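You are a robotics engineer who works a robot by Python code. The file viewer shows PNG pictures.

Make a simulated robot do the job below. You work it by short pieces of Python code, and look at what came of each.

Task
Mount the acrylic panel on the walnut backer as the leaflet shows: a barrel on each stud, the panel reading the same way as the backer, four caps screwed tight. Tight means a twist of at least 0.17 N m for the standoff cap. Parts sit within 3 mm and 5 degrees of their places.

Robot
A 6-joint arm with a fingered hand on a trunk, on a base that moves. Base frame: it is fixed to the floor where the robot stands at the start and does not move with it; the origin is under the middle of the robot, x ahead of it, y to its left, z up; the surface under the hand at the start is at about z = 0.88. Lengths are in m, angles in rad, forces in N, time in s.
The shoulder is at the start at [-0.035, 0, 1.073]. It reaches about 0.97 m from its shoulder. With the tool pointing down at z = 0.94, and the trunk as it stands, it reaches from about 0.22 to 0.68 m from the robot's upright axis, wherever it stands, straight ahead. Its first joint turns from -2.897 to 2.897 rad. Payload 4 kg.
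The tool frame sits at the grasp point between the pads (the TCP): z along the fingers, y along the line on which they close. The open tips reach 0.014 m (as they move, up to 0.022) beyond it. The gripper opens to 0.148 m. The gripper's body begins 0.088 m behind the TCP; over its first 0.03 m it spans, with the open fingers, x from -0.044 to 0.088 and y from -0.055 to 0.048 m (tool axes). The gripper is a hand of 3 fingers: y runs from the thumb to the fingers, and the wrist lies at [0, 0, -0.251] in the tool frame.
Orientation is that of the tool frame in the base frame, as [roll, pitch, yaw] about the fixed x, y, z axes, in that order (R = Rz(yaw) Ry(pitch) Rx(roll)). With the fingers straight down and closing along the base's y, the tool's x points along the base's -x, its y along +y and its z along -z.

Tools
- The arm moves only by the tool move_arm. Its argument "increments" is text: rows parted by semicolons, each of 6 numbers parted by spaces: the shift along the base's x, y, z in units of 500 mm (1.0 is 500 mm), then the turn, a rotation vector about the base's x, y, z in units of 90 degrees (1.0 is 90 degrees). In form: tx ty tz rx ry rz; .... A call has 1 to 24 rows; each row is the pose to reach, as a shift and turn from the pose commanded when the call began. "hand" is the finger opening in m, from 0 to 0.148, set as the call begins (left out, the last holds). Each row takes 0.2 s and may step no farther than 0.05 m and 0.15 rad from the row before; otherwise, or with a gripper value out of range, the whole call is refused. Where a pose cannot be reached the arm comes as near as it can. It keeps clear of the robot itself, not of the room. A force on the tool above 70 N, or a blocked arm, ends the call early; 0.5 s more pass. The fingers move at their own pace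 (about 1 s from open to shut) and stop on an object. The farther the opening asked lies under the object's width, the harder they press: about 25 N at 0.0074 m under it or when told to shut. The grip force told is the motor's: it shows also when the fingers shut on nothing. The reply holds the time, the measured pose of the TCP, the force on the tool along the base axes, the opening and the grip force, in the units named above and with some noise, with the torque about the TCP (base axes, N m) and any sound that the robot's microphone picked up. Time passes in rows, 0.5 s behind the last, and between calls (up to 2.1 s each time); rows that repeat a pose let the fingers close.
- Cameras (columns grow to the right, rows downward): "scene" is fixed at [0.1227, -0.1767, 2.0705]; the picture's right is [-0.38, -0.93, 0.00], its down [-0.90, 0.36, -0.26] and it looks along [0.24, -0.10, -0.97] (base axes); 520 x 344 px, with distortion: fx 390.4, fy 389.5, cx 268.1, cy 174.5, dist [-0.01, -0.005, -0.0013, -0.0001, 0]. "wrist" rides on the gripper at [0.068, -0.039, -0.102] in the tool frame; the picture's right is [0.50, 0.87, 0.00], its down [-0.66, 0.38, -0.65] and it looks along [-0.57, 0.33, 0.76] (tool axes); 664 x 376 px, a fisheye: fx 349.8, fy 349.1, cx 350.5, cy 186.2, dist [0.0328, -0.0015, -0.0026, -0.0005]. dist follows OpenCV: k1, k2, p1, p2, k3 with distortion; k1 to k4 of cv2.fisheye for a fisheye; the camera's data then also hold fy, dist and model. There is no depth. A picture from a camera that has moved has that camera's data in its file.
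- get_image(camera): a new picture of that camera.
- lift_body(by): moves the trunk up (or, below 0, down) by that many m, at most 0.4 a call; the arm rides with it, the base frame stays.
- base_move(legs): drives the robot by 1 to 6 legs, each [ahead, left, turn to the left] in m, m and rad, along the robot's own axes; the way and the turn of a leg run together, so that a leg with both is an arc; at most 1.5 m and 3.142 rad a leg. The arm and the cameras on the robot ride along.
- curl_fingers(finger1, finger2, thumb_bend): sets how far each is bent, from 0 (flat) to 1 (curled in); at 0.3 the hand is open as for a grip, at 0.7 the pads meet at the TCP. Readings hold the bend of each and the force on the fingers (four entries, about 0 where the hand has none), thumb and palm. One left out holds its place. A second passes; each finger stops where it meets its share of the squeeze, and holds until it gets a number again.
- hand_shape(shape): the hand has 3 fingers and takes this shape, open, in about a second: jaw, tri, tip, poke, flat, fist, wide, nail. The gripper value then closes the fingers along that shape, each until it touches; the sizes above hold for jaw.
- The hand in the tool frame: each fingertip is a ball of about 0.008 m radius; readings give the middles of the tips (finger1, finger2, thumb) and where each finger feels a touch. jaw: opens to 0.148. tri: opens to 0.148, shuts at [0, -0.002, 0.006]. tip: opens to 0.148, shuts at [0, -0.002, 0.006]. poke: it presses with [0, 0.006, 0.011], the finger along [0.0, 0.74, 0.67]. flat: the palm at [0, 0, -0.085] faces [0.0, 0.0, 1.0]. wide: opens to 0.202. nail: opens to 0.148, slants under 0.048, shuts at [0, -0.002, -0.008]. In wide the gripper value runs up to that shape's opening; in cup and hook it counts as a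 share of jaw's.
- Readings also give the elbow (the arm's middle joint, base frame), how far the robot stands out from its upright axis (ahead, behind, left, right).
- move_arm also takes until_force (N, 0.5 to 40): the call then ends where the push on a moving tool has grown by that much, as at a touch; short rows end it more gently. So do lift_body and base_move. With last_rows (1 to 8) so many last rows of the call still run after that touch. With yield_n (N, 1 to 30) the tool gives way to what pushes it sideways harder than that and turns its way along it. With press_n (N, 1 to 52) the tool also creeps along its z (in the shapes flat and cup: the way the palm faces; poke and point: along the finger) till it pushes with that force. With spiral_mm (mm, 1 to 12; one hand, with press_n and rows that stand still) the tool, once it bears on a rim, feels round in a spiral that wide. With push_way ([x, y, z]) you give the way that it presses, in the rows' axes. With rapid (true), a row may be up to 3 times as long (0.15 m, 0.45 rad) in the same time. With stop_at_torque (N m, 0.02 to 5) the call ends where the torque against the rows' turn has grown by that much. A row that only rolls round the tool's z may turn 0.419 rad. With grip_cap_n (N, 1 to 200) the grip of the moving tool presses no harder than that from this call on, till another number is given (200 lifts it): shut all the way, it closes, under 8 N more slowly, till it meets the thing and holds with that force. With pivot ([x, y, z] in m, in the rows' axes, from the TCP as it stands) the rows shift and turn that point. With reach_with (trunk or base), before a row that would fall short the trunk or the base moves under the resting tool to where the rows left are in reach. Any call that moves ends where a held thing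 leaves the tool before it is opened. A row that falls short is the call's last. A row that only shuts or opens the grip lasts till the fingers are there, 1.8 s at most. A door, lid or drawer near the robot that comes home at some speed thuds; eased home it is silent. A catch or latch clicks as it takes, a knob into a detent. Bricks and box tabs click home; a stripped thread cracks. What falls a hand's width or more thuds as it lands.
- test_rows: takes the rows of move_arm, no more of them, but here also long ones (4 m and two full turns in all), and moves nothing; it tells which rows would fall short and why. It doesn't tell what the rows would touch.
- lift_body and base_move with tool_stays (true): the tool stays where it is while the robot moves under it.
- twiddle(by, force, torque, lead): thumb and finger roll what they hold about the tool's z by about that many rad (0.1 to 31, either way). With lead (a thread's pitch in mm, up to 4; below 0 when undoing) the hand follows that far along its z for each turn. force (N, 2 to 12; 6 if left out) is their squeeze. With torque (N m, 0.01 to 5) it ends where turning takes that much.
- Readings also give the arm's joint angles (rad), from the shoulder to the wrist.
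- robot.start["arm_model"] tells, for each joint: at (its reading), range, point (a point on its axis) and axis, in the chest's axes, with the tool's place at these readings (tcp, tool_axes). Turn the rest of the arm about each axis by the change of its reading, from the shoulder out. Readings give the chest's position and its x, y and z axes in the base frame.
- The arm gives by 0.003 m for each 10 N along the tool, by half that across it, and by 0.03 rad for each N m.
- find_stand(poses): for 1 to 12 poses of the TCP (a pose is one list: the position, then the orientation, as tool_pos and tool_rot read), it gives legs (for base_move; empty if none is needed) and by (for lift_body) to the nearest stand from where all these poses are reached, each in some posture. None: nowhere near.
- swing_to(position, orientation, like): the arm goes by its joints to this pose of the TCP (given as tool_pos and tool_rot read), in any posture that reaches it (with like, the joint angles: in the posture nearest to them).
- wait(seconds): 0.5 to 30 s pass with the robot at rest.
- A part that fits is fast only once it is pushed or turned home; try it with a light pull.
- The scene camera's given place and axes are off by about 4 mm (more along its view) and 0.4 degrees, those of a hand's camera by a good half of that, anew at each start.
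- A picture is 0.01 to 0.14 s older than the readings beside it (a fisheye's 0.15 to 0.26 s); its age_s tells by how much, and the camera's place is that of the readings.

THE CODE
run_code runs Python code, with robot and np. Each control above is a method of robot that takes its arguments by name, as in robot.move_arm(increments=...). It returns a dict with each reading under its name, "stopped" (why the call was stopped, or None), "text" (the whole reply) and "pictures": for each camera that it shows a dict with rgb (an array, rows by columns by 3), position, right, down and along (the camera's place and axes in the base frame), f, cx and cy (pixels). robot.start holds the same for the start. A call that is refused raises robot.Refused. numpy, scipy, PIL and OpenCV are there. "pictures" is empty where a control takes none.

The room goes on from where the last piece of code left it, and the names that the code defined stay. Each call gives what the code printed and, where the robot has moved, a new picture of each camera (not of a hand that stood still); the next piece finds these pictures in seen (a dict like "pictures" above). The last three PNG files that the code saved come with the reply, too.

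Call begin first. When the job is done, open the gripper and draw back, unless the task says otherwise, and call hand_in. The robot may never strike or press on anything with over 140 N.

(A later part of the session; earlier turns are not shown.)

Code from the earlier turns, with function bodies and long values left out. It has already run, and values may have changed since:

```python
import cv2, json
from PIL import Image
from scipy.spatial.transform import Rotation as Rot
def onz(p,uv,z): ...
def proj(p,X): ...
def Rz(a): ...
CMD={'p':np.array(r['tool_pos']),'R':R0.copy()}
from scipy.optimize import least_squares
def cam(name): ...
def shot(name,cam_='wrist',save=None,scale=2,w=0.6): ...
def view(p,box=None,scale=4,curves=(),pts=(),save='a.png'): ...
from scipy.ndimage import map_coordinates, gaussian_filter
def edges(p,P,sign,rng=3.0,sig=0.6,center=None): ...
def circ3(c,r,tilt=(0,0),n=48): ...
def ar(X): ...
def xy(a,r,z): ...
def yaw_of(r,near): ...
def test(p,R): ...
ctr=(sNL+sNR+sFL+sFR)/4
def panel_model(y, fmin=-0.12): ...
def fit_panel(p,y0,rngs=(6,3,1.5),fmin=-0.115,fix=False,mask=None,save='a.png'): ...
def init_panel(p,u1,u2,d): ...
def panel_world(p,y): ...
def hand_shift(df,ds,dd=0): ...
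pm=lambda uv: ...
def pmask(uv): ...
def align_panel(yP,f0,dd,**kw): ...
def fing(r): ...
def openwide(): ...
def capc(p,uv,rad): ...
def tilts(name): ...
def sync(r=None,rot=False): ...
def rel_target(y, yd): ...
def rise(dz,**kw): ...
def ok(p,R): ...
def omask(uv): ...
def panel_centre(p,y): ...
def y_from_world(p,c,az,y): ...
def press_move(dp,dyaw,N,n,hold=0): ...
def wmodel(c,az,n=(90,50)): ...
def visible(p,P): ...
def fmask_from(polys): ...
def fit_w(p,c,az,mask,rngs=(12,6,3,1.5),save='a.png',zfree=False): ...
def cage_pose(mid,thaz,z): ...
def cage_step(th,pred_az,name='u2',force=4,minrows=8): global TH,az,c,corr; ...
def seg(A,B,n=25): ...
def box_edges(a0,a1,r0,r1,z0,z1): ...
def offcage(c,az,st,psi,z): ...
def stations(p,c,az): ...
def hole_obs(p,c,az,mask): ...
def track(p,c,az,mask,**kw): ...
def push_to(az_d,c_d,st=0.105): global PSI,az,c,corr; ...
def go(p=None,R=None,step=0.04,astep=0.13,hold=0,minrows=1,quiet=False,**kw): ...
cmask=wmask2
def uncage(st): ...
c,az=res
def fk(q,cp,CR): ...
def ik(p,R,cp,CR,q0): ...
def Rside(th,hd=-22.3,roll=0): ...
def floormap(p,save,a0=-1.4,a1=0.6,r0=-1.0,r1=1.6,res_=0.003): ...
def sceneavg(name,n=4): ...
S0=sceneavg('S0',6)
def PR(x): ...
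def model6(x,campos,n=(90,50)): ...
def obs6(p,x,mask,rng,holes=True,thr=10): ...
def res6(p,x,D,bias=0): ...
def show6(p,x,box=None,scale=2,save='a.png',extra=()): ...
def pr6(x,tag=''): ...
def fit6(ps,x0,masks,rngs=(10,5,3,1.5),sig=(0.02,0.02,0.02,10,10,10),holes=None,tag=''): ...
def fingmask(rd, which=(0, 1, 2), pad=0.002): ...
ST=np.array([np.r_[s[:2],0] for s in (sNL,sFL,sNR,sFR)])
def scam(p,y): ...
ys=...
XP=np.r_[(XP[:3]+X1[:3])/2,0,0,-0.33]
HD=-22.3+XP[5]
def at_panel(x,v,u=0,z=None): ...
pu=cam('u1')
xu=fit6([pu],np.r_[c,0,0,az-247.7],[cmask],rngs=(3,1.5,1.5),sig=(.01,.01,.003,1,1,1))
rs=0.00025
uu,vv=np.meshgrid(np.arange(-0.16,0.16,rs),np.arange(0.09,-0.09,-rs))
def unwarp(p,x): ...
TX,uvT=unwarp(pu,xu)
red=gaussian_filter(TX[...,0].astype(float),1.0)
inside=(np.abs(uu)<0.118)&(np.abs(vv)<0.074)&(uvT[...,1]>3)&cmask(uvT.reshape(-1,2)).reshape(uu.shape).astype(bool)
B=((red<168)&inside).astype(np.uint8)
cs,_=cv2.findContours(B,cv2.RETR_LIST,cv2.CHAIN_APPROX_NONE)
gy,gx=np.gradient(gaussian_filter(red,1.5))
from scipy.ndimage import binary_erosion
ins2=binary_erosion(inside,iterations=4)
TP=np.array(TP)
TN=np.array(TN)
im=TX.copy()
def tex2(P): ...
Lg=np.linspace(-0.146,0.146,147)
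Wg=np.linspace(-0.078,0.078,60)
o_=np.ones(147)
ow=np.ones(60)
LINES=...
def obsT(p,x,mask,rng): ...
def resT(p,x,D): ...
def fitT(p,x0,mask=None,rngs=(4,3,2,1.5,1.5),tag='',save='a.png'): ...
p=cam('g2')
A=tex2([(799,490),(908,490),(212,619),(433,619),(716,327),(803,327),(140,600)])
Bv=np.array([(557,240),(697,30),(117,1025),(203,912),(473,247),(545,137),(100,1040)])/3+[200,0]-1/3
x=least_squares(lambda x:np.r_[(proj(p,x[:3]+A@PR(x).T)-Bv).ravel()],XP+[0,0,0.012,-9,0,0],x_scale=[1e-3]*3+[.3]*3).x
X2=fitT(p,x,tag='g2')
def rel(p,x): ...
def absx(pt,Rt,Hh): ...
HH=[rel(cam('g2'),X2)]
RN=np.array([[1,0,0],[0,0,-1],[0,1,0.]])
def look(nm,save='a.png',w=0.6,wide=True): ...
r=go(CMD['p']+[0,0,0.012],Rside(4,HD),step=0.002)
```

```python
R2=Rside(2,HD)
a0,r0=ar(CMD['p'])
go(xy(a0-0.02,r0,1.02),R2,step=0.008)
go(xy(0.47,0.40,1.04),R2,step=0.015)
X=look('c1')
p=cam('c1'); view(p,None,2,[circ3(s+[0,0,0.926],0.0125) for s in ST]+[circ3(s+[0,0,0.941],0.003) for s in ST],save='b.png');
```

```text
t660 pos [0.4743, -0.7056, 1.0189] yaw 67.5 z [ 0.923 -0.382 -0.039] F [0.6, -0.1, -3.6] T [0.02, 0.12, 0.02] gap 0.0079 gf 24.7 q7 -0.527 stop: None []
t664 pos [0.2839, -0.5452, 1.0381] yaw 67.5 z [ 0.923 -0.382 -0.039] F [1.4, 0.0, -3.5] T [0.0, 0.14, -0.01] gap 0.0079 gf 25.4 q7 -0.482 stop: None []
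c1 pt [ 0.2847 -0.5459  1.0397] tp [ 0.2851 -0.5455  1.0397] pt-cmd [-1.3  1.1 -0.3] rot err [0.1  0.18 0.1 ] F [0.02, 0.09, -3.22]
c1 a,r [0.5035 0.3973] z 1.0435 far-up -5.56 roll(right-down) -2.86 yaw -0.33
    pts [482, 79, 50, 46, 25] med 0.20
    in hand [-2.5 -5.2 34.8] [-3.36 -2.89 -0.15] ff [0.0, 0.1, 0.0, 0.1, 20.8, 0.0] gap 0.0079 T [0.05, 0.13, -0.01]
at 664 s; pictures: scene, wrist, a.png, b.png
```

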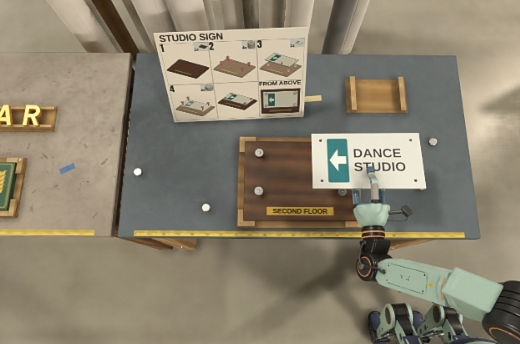

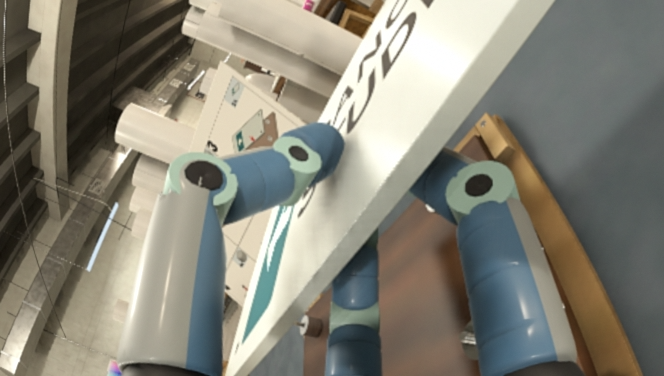

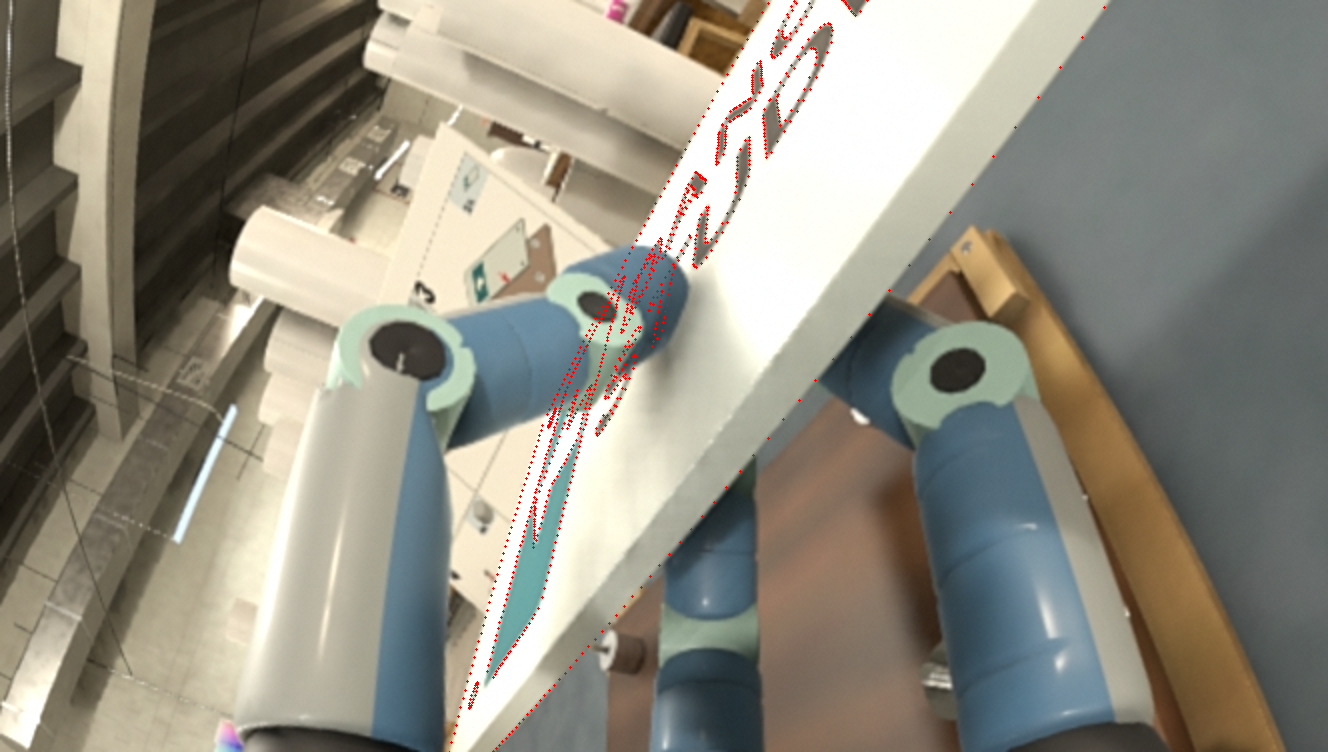

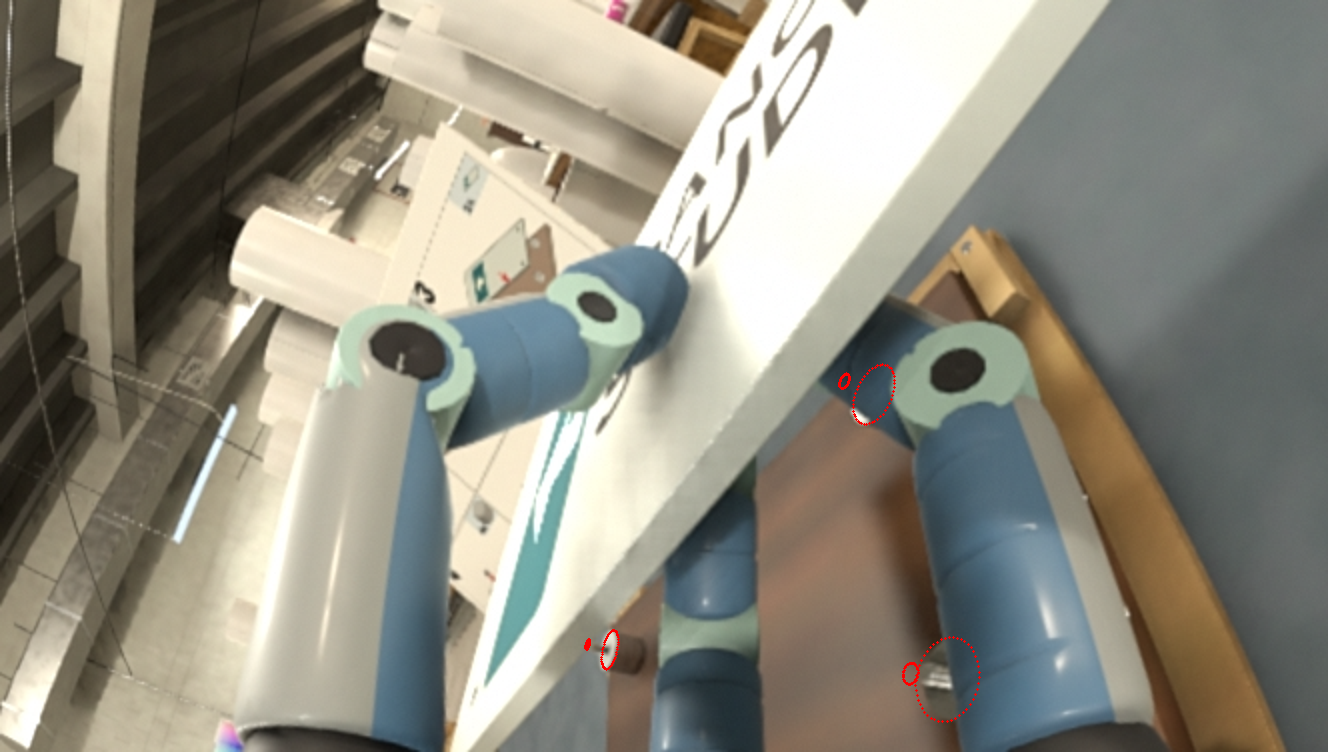

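```python
HOL=np.array([[-0.125,-0.06,-0.006],[-0.125,0.06,-0.006],[0.125,-0.06,-0.006],[0.125,0.06,-0.006]])  # NL FL NR FR, underside
CT=np.r_[ctr[:2],0]; R0=Rz(np.radians(247.7)); STm=CT+HOL*[1,1,0]@R0.T
print('measured studs - ideal pattern (right,ahead mm)',np.round(((ST-STm)@R0)[:,:2]*1000,1).tolist())
def holes(x):
    Hw=x[:3]+HOL@PR(x).T; d=(Hw-STm)@R0
    print('    holes-studs (right,ahead mm; z)',[(n,*np.round(e[:2]*1000,1).tolist(),round(e[2],4)) for n,e in zip(('NL','FL','NR','FR'),d.tolist() and d)])
    return d
def plate_target(beta,zfar,off=(0,0),yaw=0):
    x=np.r_[0,0,0,-beta,0,yaw]; far=np.array([0,0.06,-0.006]); x[:3]=CT+R0@[off[0],0.06+off[1],zfar]-PR(x)@far; return x
def tool_for(x):
    Rt=PR(x)@HH[0][1].T; return x[:3]-Rt@HH[0][0],Rt
def theta(R): return np.degrees(np.arcsin(-R[2,2]))
def scene_fit(x,nm='S',n=2,save='b.png'):
    q=scam(sceneavg(nm,n),ys); y=fit6([q],x,[None],rngs=(4,3,3),sig=(.01,.01,1e-5,.01,.01,3),tag='scene'); holes(y)
    if save: show6(q,y,(220,110,400,250),6,save)
    return y
print('scene bias at the rest:'); fit6([scam(S0,ys)],XP,[None],rngs=(4,3,3),sig=(.01,.01,1e-5,.01,.01,3)); pr6(XP)
P_,R2=tool_for(plate_target(8.5,0.953)); print(ar(P_),P_[2],theta(R2),ok(P_,R2))
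go(P_+[0,0,0.04],R2,step=0.015,quiet=True); go(P_,R2,step=0.008)
X=look('h1'); holes(X); Y=scene_fit(X)
```

```text
measured studs - ideal pattern (right,ahead mm) [[0.3, 0.4], [0.9, -0.3], [-1.6, 0.3], [0.4, -0.5]]
scene bias at the rest:
 a,r [0.761  0.4736] z 0.9132 far-up -0.00 roll(right-down) -0.00 yaw -0.88
    pts [[90, 90, 50, 50, 0, 0, 0, 0]] rms 0.18
 a,r [0.7607 0.4745] z 0.9132 far-up 0.00 roll(right-down) 0.00 yaw -0.33
[0.4696 0.2228] 0.9656443102737083 5.140507685243531 True
t669 pos [0.3492, -0.3829, 0.9643] yaw 68.0 z [ 0.925 -0.369 -0.089] F [0.2, -0.4, -4.0] T [0.01, 0.14, 0.04] gap 0.0079 gf 25.0 q7 -0.707 stop: None []
h1 pt [ 0.349  -0.3831  0.9648] tp [ 0.3491 -0.3829  0.9645] pt-cmd [-2.9 -0.6 -0.9] rot err [-0.03 -0.04  0.36] F [0.16, 0.0, -3.28]
h1 a,r [0.502  0.2223] z 0.9668 far-up -8.71 roll(right-down) -0.46 yaw 0.18
    pts [486, 90, 50, 56, 30] med 0.20
    in hand [-2.4 -5.  34.6] [-3.62 -3.31 -0.36] ff [0.1, 0.0, 0.0, 0.0, 20.9, 0.0] gap 0.0079 T [0.04, 0.08, -0.04]
    holes-studs (right,ahead mm; z) [('NL', 1.7, -1.8, np.float64(0.969)), ('FL', 1.4, -3.2, np.float64(0.9508)), ('NR', 1.7, -0.9, np.float64(0.9709)), ('FR', 1.4, -2.3, np.float64(0.9528))]
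scene a,r [0.5046 0.2183] z 0.9668 far-up -8.72 roll(right-down) -0.47 yaw -0.17
    pts [[90, 85, 50, 50, 0, 0, 0, 0]] rms 0.15
    holes-studs (right,ahead mm; z) [('NL', -2.6, 1.5, np.float64(0.9689)), ('FL', -2.2, 0.1, np.float64(0.9507)), ('NR', -2.6, 0.9, np.float64(0.971)), ('FR', -2.2, -0.5, np.float64(0.9528))]
at 669 s; pictures: scene, wrist, a.png, b.png
```

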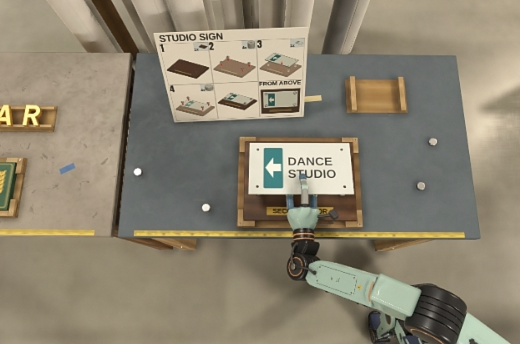

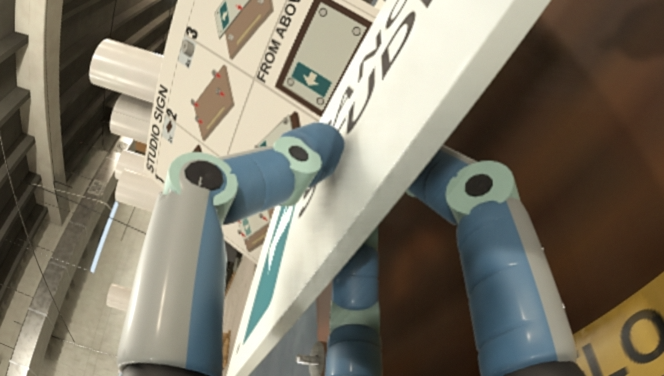

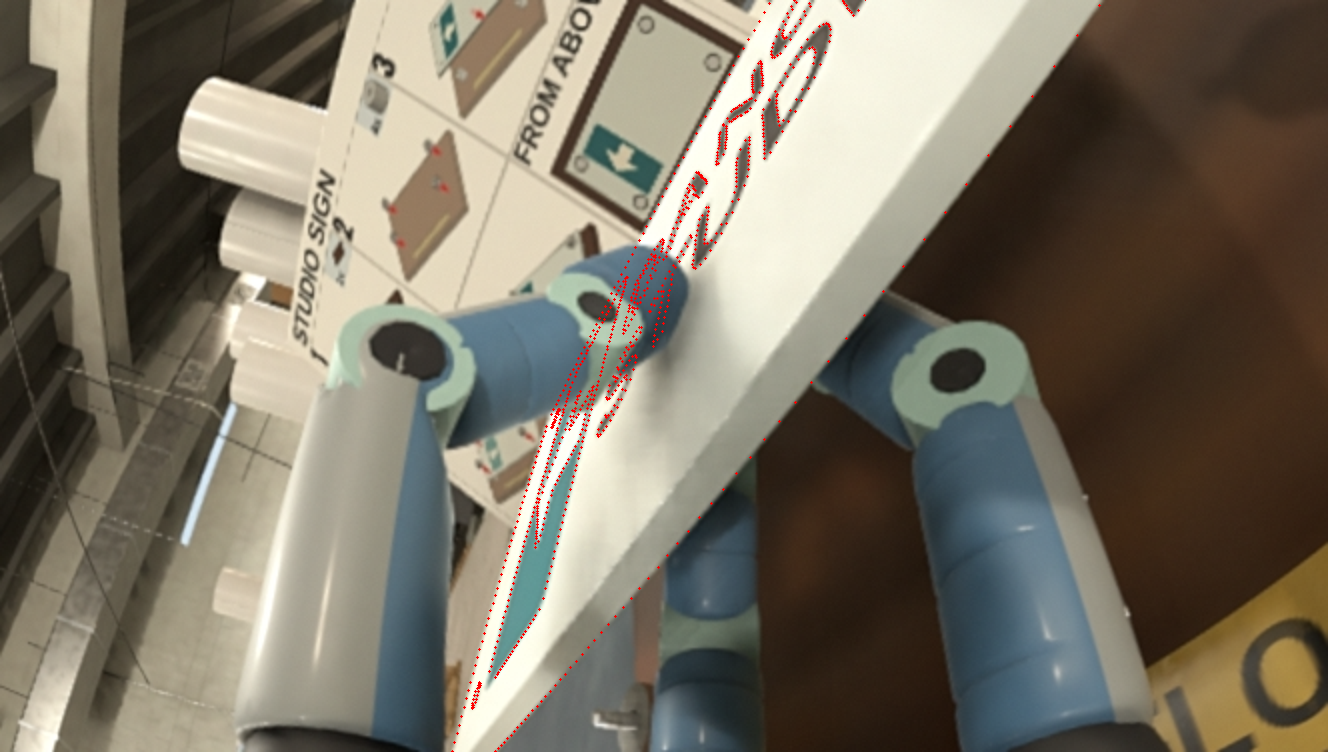

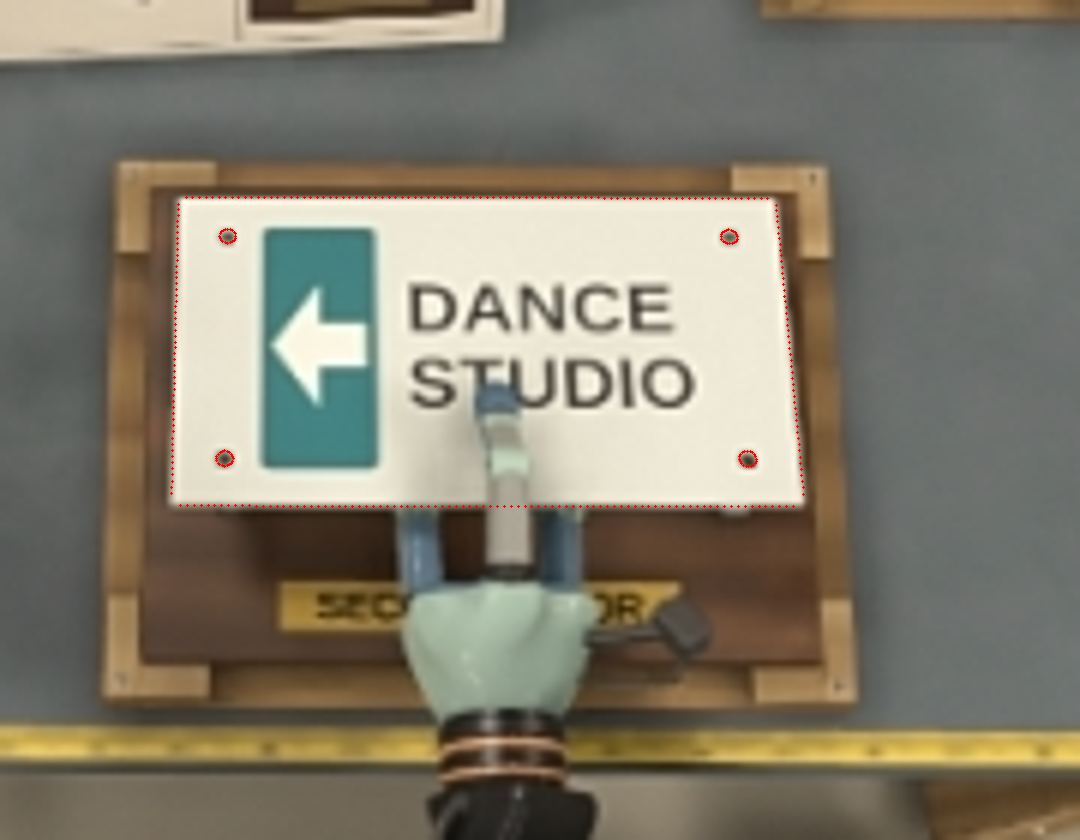

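```python
def studlines(s,z0=0.926,z1=0.941):
    return [circ3(s+[0,0,z0],0.0125,n=60),circ3(s+[0,0,z1],0.003,n=16),circ3(s+[0,0,z0],0.003,n=16)]
p=cam('h1'); A1=view(p,(280,330,340,376),14,studlines(STm[0]),save=None)
p=cam('c1'); A2=view(p,(280,302,340,348),14,studlines(STm[1]),save=None)
p=cam('k28'); A3=view(p,(400,312,460,358),14,studlines(STm[3]),save=None)
A4=view(cam('h1'),(280,330,340,376),14,save=None)
Image.fromarray(np.vstack([np.hstack([A1,A2]),np.hstack([A4,A3])])).save('a.png')
q=scam(S0,ys); As=[]
for s in STm:
    u=np.round(proj(q,s+[0,0,0.926])).astype(int); As.append(view(q,(u[0]-9,u[1]-9,u[0]+9,u[1]+9),30,[circ3(s+[0,0,0.926],0.0125,n=60),circ3(s+[0,0,0.941],0.003,n=20)],save=None))
Image.fromarray(np.vstack([np.hstack([As[1],As[3]]),np.hstack([As[0],As[2]])])).save('b.png')
```

```text
at 669 s; pictures: a.png, b.png
```

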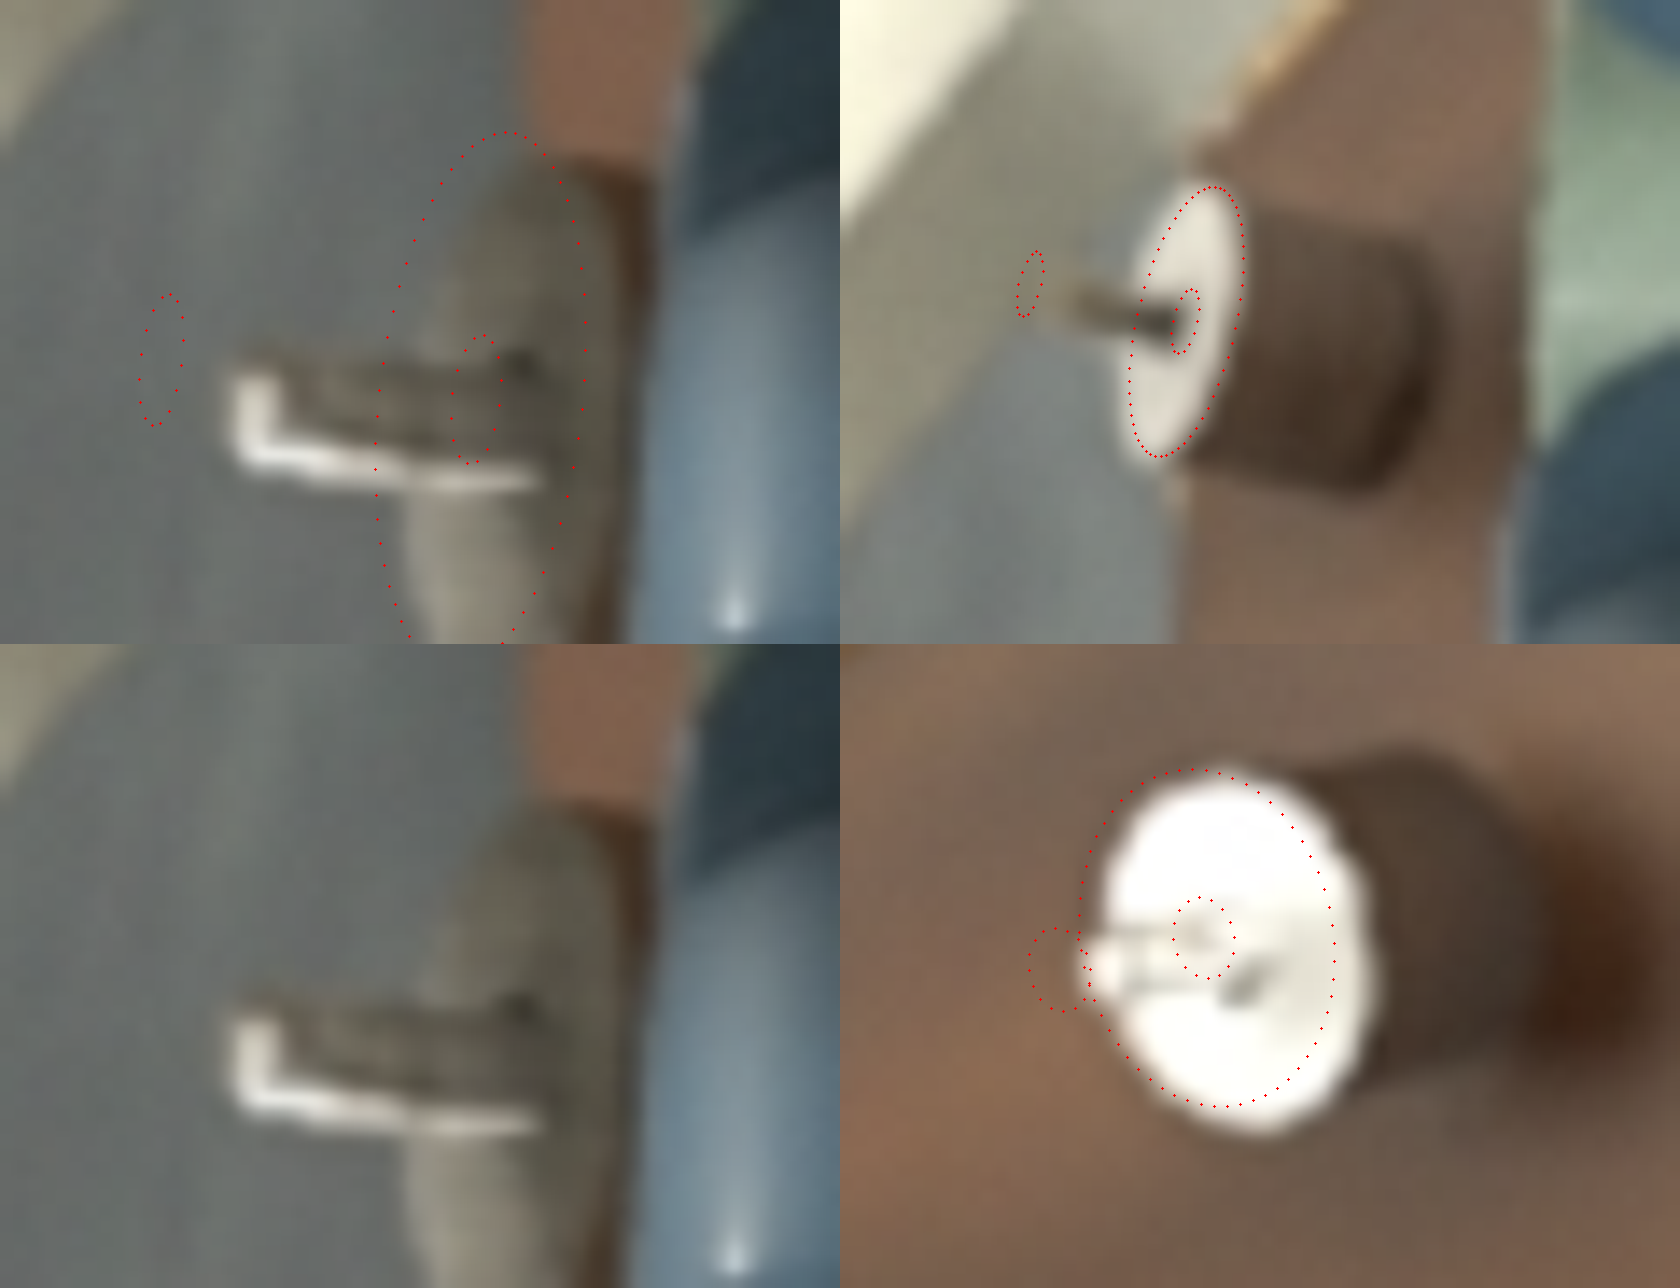

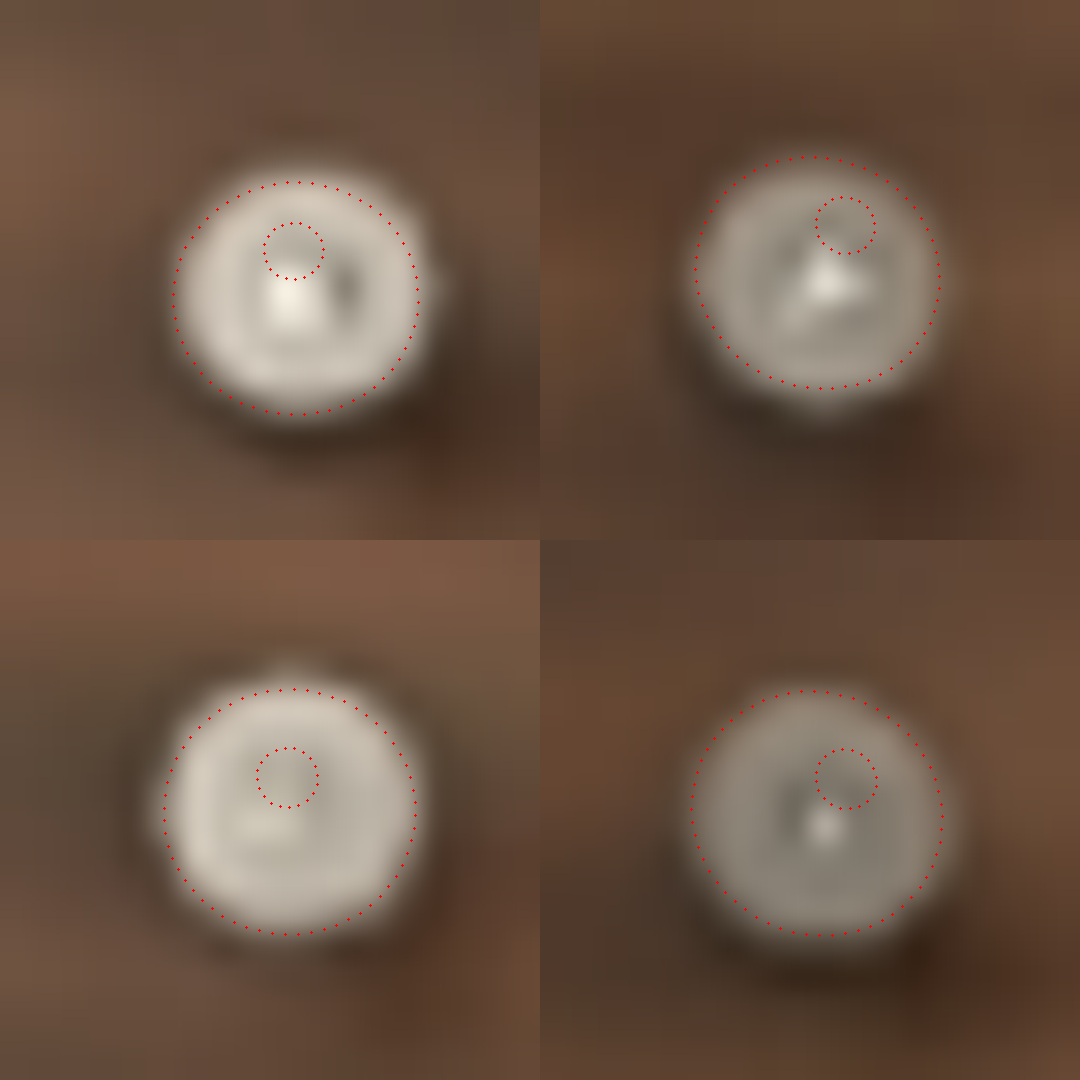

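```python
q=scam(S0,ys); q['rgb']=S0['rgbf']
BC=[]
for s in STm:
    y=np.r_[s[:2],0.0125]
    for it in range(3):
        qq=dict(q); qq['rgb']=S0['rgbf'][...,2:3]
        e=edges(qq,circ3([y[0],y[1],0.926],y[2],n=36),-1,1.5)
        y=least_squares(lambda y:((proj(q,circ3([y[0],y[1],0.926],y[2],n=36))-e[0])*e[1]).sum(1),y,x_scale=1e-3,loss='soft_l1',f_scale=0.2).x
    BC.append(np.r_[y[:2],0]); print(np.round(((BC[-1]-s)@R0)[:2]*1000,2),round(y[2]*1000,2))
BC=np.array(BC); a0=(STm-CT)@R0; b0=(BC-BC.mean(0))@R0
print('barrel centre',np.round((BC.mean(0)-CT)@R0*1000,2),'yaw',np.degrees(np.arctan2((a0[:,0]*b0[:,1]-a0[:,1]*b0[:,0]).sum(),(a0*b0).sum())))
def line_fit(A,B,z,sign,ch=(0,1,2),rng=2):
    A=(np.array(A)/5+[220,55]-0.4); B=(np.array(B)/5+[220,55]-0.4)
    PA=onz(q,A,z); PB=onz(q,B,z); P=PA+(PB-PA)*np.linspace(0,1,80)[:,None]; qq=dict(q); qq['rgb']=S0['rgbf'][...,list(ch)]
    e=edges(qq,P,sign,rng,center=proj(q,CT+[0,0,z])); W=(np.array([onz(q,u,z) for u in e[0]])-CT)@R0
    hor=abs(B[0]-A[0])>abs(B[1]-A[1]); k=np.polyfit(W[:,0],W[:,1],1) if hor else np.polyfit(W[:,1],W[:,0],1)
    rr=(W[:,1]-np.polyval(k,W[:,0])) if hor else (W[:,0]-np.polyval(k,W[:,1]))
    print('hor' if hor else 'ver','offset %.1f mm yaw %.2f rms %.2f'%(k[1]*1000,np.degrees(k[0])*(1 if hor else -1),rr.std()*1000))
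line_fit((130,432),(660,437),0.906,1,(1,))
line_fit((125,440),(118,820),0.906,1,(1,))
line_fit((667,445),(682,820),0.906,1,(1,))
line_fit((122,826),(676,828),0.906,1,(1,))
line_fit((240,760),(565,760),0.906,1,(0,))
line_fit((240,801),(565,801),0.906,-1,(0,))
line_fit((98,415),(86,850),0.899,1,(2,))
line_fit((690,420),(714,855),0.899,-1,(0,))
```

```text
[0.32 0.53] 12.57
[1.06 0.79] 12.53
[ 0.26 -0.47] 12.51
[ 0.15 -1.14] 12.38
barrel centre [ 0.45 -0.07  0.  ] yaw -0.30254494289454137
hor offset 104.8 mm yaw -0.60 rms 0.38
ver offset -170.8 mm yaw -0.28 rms 1.42
ver offset 170.7 mm yaw -0.46 rms 0.90
hor offset -148.2 mm yaw -0.43 rms 0.73
hor offset -104.5 mm yaw -0.15 rms 0.11
hor offset -129.6 mm yaw -0.29 rms 0.22
ver offset -191.9 mm yaw -0.10 rms 3.25
ver offset 187.8 mm yaw -0.29 rms 0.42
at 669 s; pictures: none, as the robot has not moved
```

```python
CT0=CT.copy(); CT=CT0+R0@[0.0004,-0.0001,0]; R0=Rz(np.radians(247.7-0.32)); STm=CT+HOL*[1,1,0]@R0.T
def plate_target(beta,zfar,off=(0,0),yaw=0):
    R=Rz(np.radians(247.7-0.32+yaw))@Rot.from_rotvec([-np.radians(beta),0,0]).as_matrix()
    x=np.r_[0,0,0,np.degrees(Rot.from_matrix(Rz(np.radians(247.7)).T@R).as_rotvec())]; far=np.array([0,0.06,-0.006]); x[:3]=CT+R0@[off[0],0.06+off[1],zfar]-R@far; return x
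def holes(x):
    Hw=x[:3]+HOL@PR(x).T; d=(Hw-STm)@R0
    print('    holes-studs',' '.join('%s(%.1f,%.1f; %.4f)'%(n,e[0]*1000,e[1]*1000,e[2]) for n,e in zip(('NL','FL','NR','FR'),d))); return d
def move_plate(Y,Xt,**kw):
    dR=PR(Xt)@PR(Y).T; return go(Xt[:3]+dR@(CMD['p']-Y[:3]),dR@CMD['R'],**kw)
def meas(nm,**kw):
    X=look(nm,**kw); return X,scene_fit(X)
move_plate(Y,plate_target(8.7,0.9445),step=0.003,minrows=3)
X,Y=meas('h2')
move_plate(Y,plate_target(8.7,0.9440),step=0.003,minrows=3)
X,Y=meas('h3')
```

```text
t670 pos [0.3507, -0.3853, 0.9578] yaw 67.4 z [ 0.922 -0.378 -0.089] F [-0.8, -0.2, -2.1] T [0.03, 0.14, -0.01] gap 0.0079 gf 24.5 q7 -0.689 stop: None []
h2 pt [ 0.3507 -0.3846  0.9579] tp [ 0.3508 -0.3853  0.9579] pt-cmd [-0.2  0.5 -0.4] rot err [-0.05 -0.02  0.12] F [0.17, -0.15, -3.62]
h2 a,r [0.5043 0.2233] z 0.9600 far-up -8.70 roll(right-down) 0.00 yaw -0.26
    pts [485, 89, 50, 55, 15] med 0.19
    in hand [-2.4 -5.  34.7] [-3.61 -3.33 -0.4 ] ff [0.0, 0.1, 0.0, 0.0, 20.8, 0.1] gap 0.0079 T [0.04, 0.11, 0.0]
scene a,r [0.505  0.2209] z 0.9600 far-up -8.71 roll(right-down) 0.00 yaw -0.62
    pts [[90, 85, 50, 50, 0, 0, 0, 0]] rms 0.12
    holes-studs NL(-0.5,2.4; 0.9630) FL(0.1,1.0; 0.9449) NR(-0.5,1.1; 0.9632) FR(0.1,-0.3; 0.9451)
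t672 pos [0.3498, -0.3861, 0.9565] yaw 67.4 z [ 0.922 -0.378 -0.087] F [0.3, 0.6, -2.0] T [0.06, 0.1, 0.0] gap 0.0079 gf 25.3 q7 -0.682 stop: None []
h3 pt [ 0.3493 -0.3862  0.9564] tp [ 0.3498 -0.3861  0.9565] pt-cmd [-1.1 -0.8 -1. ] rot err [-0.12  0.03 -0.27] F [0.1, 0.19, -3.36]
h3 a,r [0.5036 0.2253] z 0.9584 far-up -8.73 roll(right-down) -0.04 yaw -0.35
    pts [486, 90, 52, 56, 36] med 0.20
    in hand [-2.4 -5.  34.6] [-3.62 -3.33 -0.39] ff [0.1, 0.1, 0.0, 0.1, 20.8, 0.1] gap 0.0079 T [0.03, 0.13, 0.02]
scene a,r [0.5046 0.2226] z 0.9584 far-up -8.73 roll(right-down) -0.04 yaw -0.56
    pts [[90, 85, 50, 50, 0, 0, 0, 0]] rms 0.13
    holes-studs NL(1.1,1.8; 0.9614) FL(1.6,0.4; 0.9432) NR(1.1,0.8; 0.9618) FR(1.6,-0.6; 0.9435)
at 672 s; pictures: scene, wrist, a.png, b.png
```

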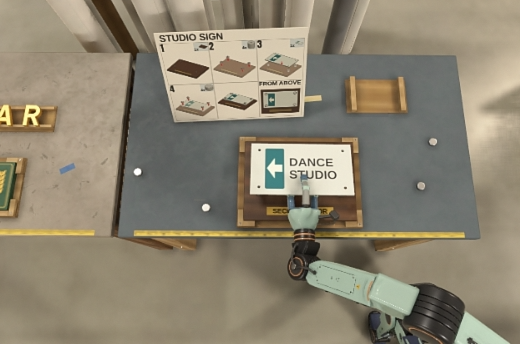

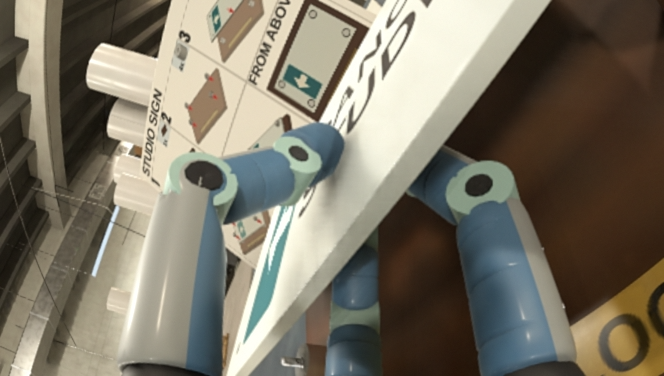

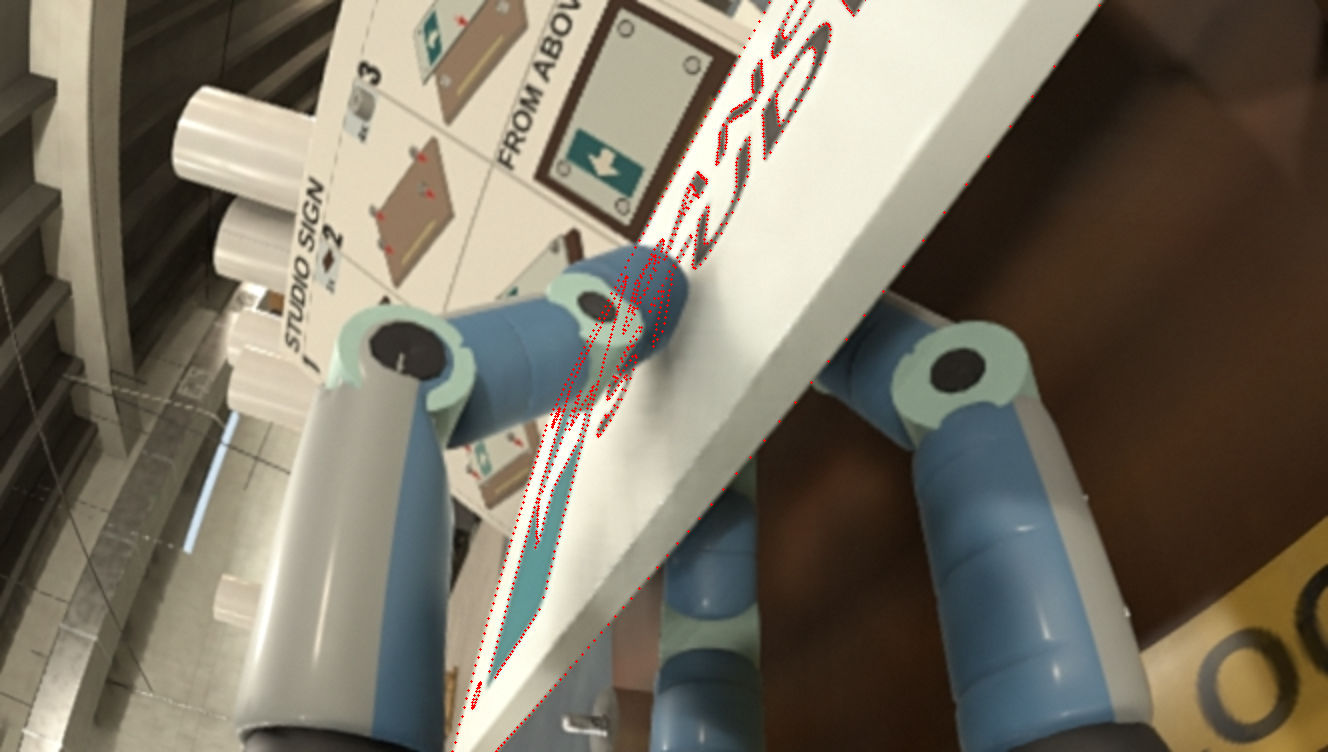

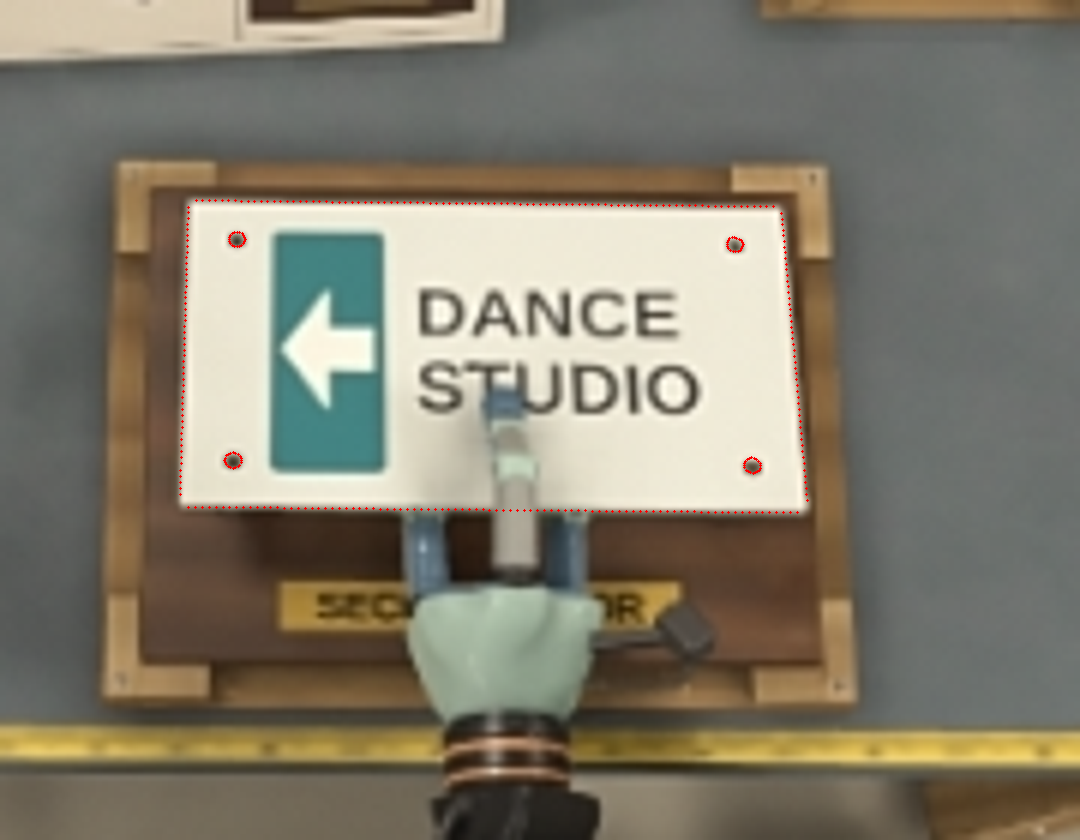

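```python
def far_err(Y):
    d=((Y[:3]+HOL@PR(Y).T)-STm)@R0; return (d[1]+d[3])/2,np.degrees((d[3,1]-d[1,1])/0.25)
for k in range(4):
    e,ya=far_err(Y)
    if np.hypot(*e[:2])<0.0006 and abs(ya)<0.25: break
    dR=Rz(-np.radians(ya)*0.7); piv=Y[:3]+PR(Y)@[0,0.06,-0.006]
    go(piv+dR@(CMD['p']-piv)-R0@[e[0]*0.8,e[1]*0.8,0],dR@CMD['R'],minrows=3,quiet=True)
    X,Y=meas('h4',wide=False)
if np.hypot(*far_err(Y)[0][:2])<0.0009:
    r=go(CMD['p']+[0,0,-0.007],step=0.001,until_force=3); X,Y=meas('h5')
```

```text
h4 pt [ 0.3501 -0.3838  0.956 ] tp [ 0.3502 -0.3839  0.956 ] pt-cmd [-0.9  0.6 -1.3] rot err [-0.06  0.23  0.14] F [0.06, 0.04, -3.43]
h4 a,r [0.5033 0.2225] z 0.9579 far-up -8.95 roll(right-down) -0.13 yaw 0.25
    pts [486, 90, 50, 55, 15] med 0.20
    in hand [-2.4 -5.  34.6] [-3.64 -3.36 -0.37] ff [0.1, 0.0, 0.1, 0.0, 20.7, 0.0] gap 0.0079 T [0.01, 0.11, -0.01]
scene a,r [0.5049 0.2202] z 0.9579 far-up -8.95 roll(right-down) -0.13 yaw -0.13
    pts [[90, 85, 50, 50, 0, 0, 0, 0]] rms 0.10
    holes-studs NL(-0.7,1.2; 0.9610) FL(-1.1,-0.3; 0.9423) NR(-0.7,2.0; 0.9616) FR(-1.1,0.6; 0.9429)
h4 pt [ 0.3488 -0.3847  0.9567] tp [ 0.3485 -0.3845  0.956 ] pt-cmd [-1.7  0.3 -0.6] rot err [-0.06  0.21  0.28] F [-0.09, -0.09, -3.16]
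h4 a,r [0.5025 0.2238] z 0.9586 far-up -8.95 roll(right-down) -0.14 yaw 0.19
    pts [486, 89, 51, 55, 34] med 0.20
    in hand [-2.4 -5.  34.6] [-3.64 -3.38 -0.42] ff [0.0, 0.0, 0.0, 0.1, 20.8, 0.0] gap 0.0079 T [0.04, 0.13, 0.03]
scene a,r [0.5043 0.221 ] z 0.9586 far-up -8.95 roll(right-down) -0.14 yaw -0.16
    pts [[90, 85, 50, 50, 0, 0, 0, 0]] rms 0.11
    holes-studs NL(0.0,0.6; 0.9617) FL(-0.3,-0.9; 0.9430) NR(0.0,1.4; 0.9624) FR(-0.3,-0.1; 0.9437)
t677 pos [0.349, -0.3833, 0.9493] yaw 67.9 z [ 0.925 -0.369 -0.093] F [-0.3, -0.3, -3.9] T [0.03, 0.1, -0.02] gap 0.0079 gf 25.1 q7 -0.674 stop: None []
h5 pt [ 0.3487 -0.3837  0.9491] tp [ 0.349  -0.3834  0.9494] pt-cmd [-1.9  1.3 -1.2] rot err [-0.1   0.24  0.28] F [-0.3, 0.1, -3.43]
h5 a,r [0.502 0.223] z 0.9510 far-up -8.97 roll(right-down) -0.18 yaw 0.16
    pts [486, 90, 50, 56, 30] med 0.19
    in hand [-2.3 -5.  34.6] [-3.65 -3.37 -0.45] ff [0.1, 0.0, 0.1, 0.1, 20.8, 0.0] gap 0.0079 T [0.02, 0.12, -0.06]
scene a,r [0.5042 0.2207] z 0.9510 far-up -8.97 roll(right-down) -0.18 yaw -0.24
    pts [[90, 85, 50, 50, 0, 0, 0, 0]] rms 0.14
    holes-studs NL(-0.4,0.7; 0.9540) FL(-0.5,-0.8; 0.9353) NR(-0.4,1.1; 0.9549) FR(-0.5,-0.4; 0.9362)
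at 678 s; pictures: scene, wrist, a.png, b.png
```

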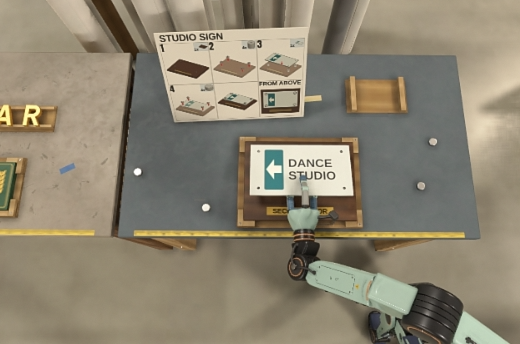

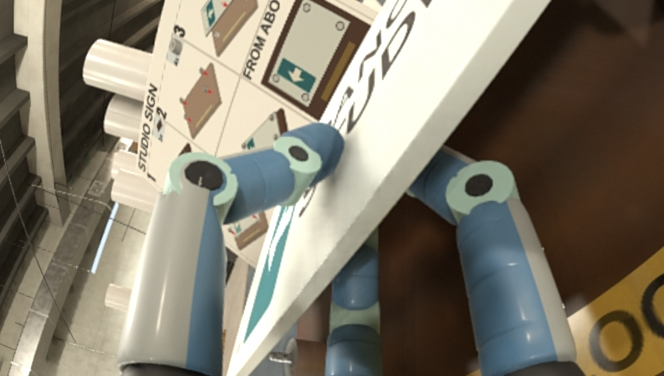

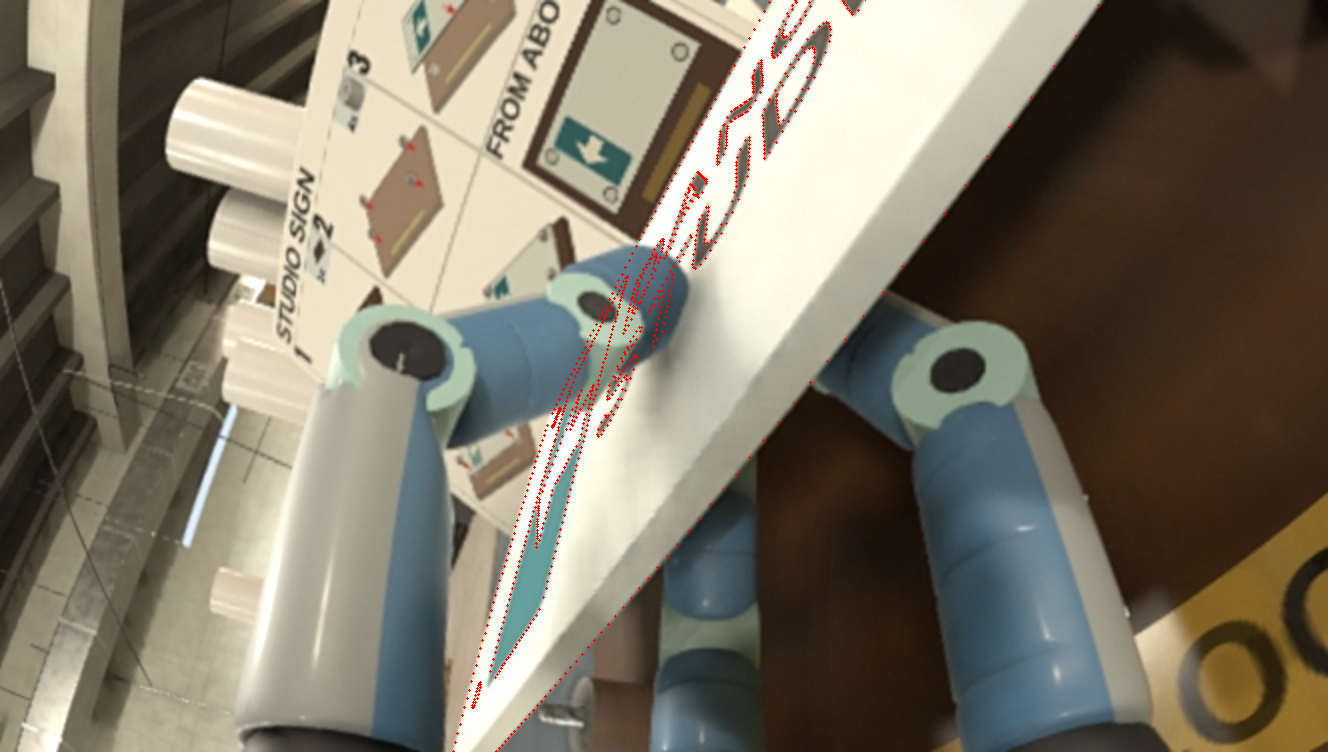

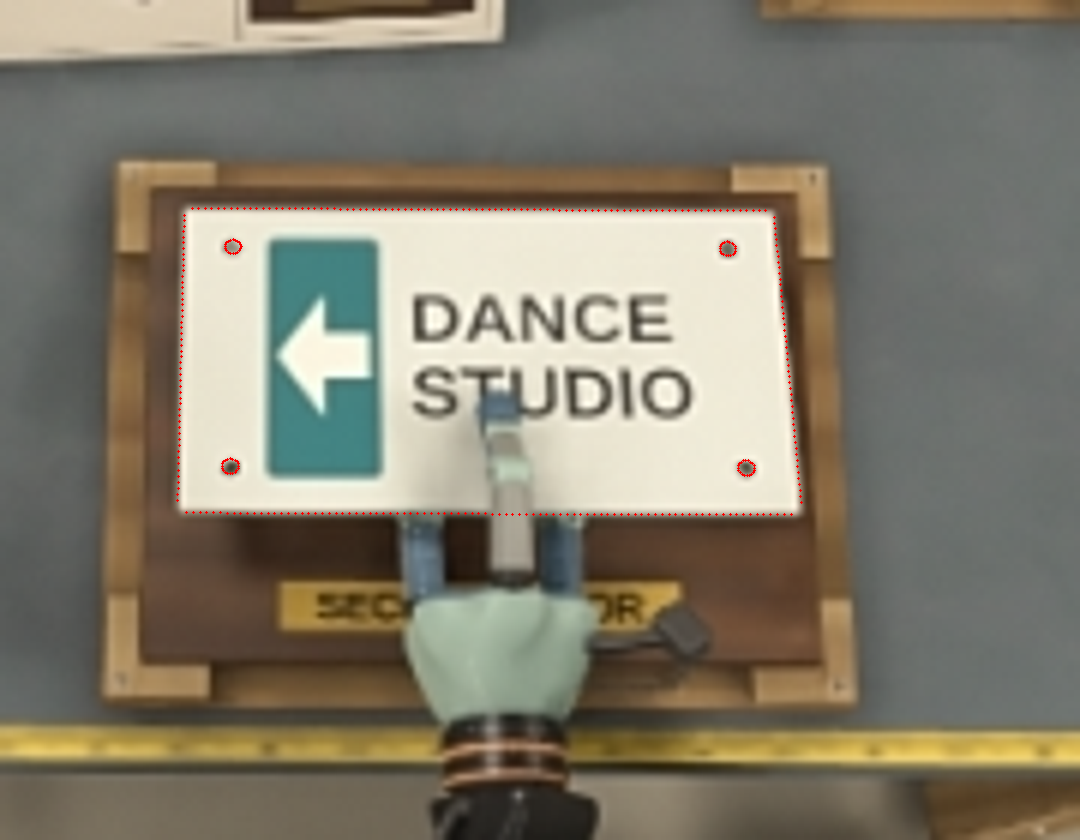

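```python
r=move_plate(Y,plate_target(11.5,0.9275,off=(-0.0002,-0.0002)),step=0.001,astep=0.005,until_force=5); print(theta(CMD['R']))
X,Y=meas('h6')
```

```text
t680 pos [0.35, -0.3848, 0.9456] yaw 67.3 z [ 0.918 -0.375 -0.129] F [-2.7, 1.1, -2.6] T [0.02, 0.04, -0.03] gap 0.0079 gf 24.7 q7 -0.695 stop: None []
7.648803109086966
h6 pt [ 0.3501 -0.3846  0.9452] tp [ 0.35   -0.3848  0.9455] pt-cmd [-1.5  1.  -1. ] rot err [-0.2  -0.14 -0.07] F [-2.35, 1.23, -2.88]
h6 a,r [0.5035 0.2235] z 0.9465 far-up -9.72 roll(right-down) -0.15 yaw -0.03
    pts [488, 87, 48, 55, 35] med 0.20
    in hand [-2.4 -5.7 34.4] [-2.26 -3.66 -0.19] ff [0.0, 0.0, 0.1, 0.0, 21.0, 0.1] gap 0.0079 T [0.02, 0.07, 0.06]
scene a,r [0.5054 0.2213] z 0.9465 far-up -9.72 roll(right-down) -0.15 yaw -0.47
    pts [[90, 85, 50, 50, 0, 0, 0, 0]] rms 0.14
    holes-studs NL(-0.0,2.4; 0.9503) FL(0.3,0.7; 0.9301) NR(-0.0,1.8; 0.9512) FR(0.3,0.1; 0.9309)
at 680 s; pictures: scene, wrist, a.png, b.png
```

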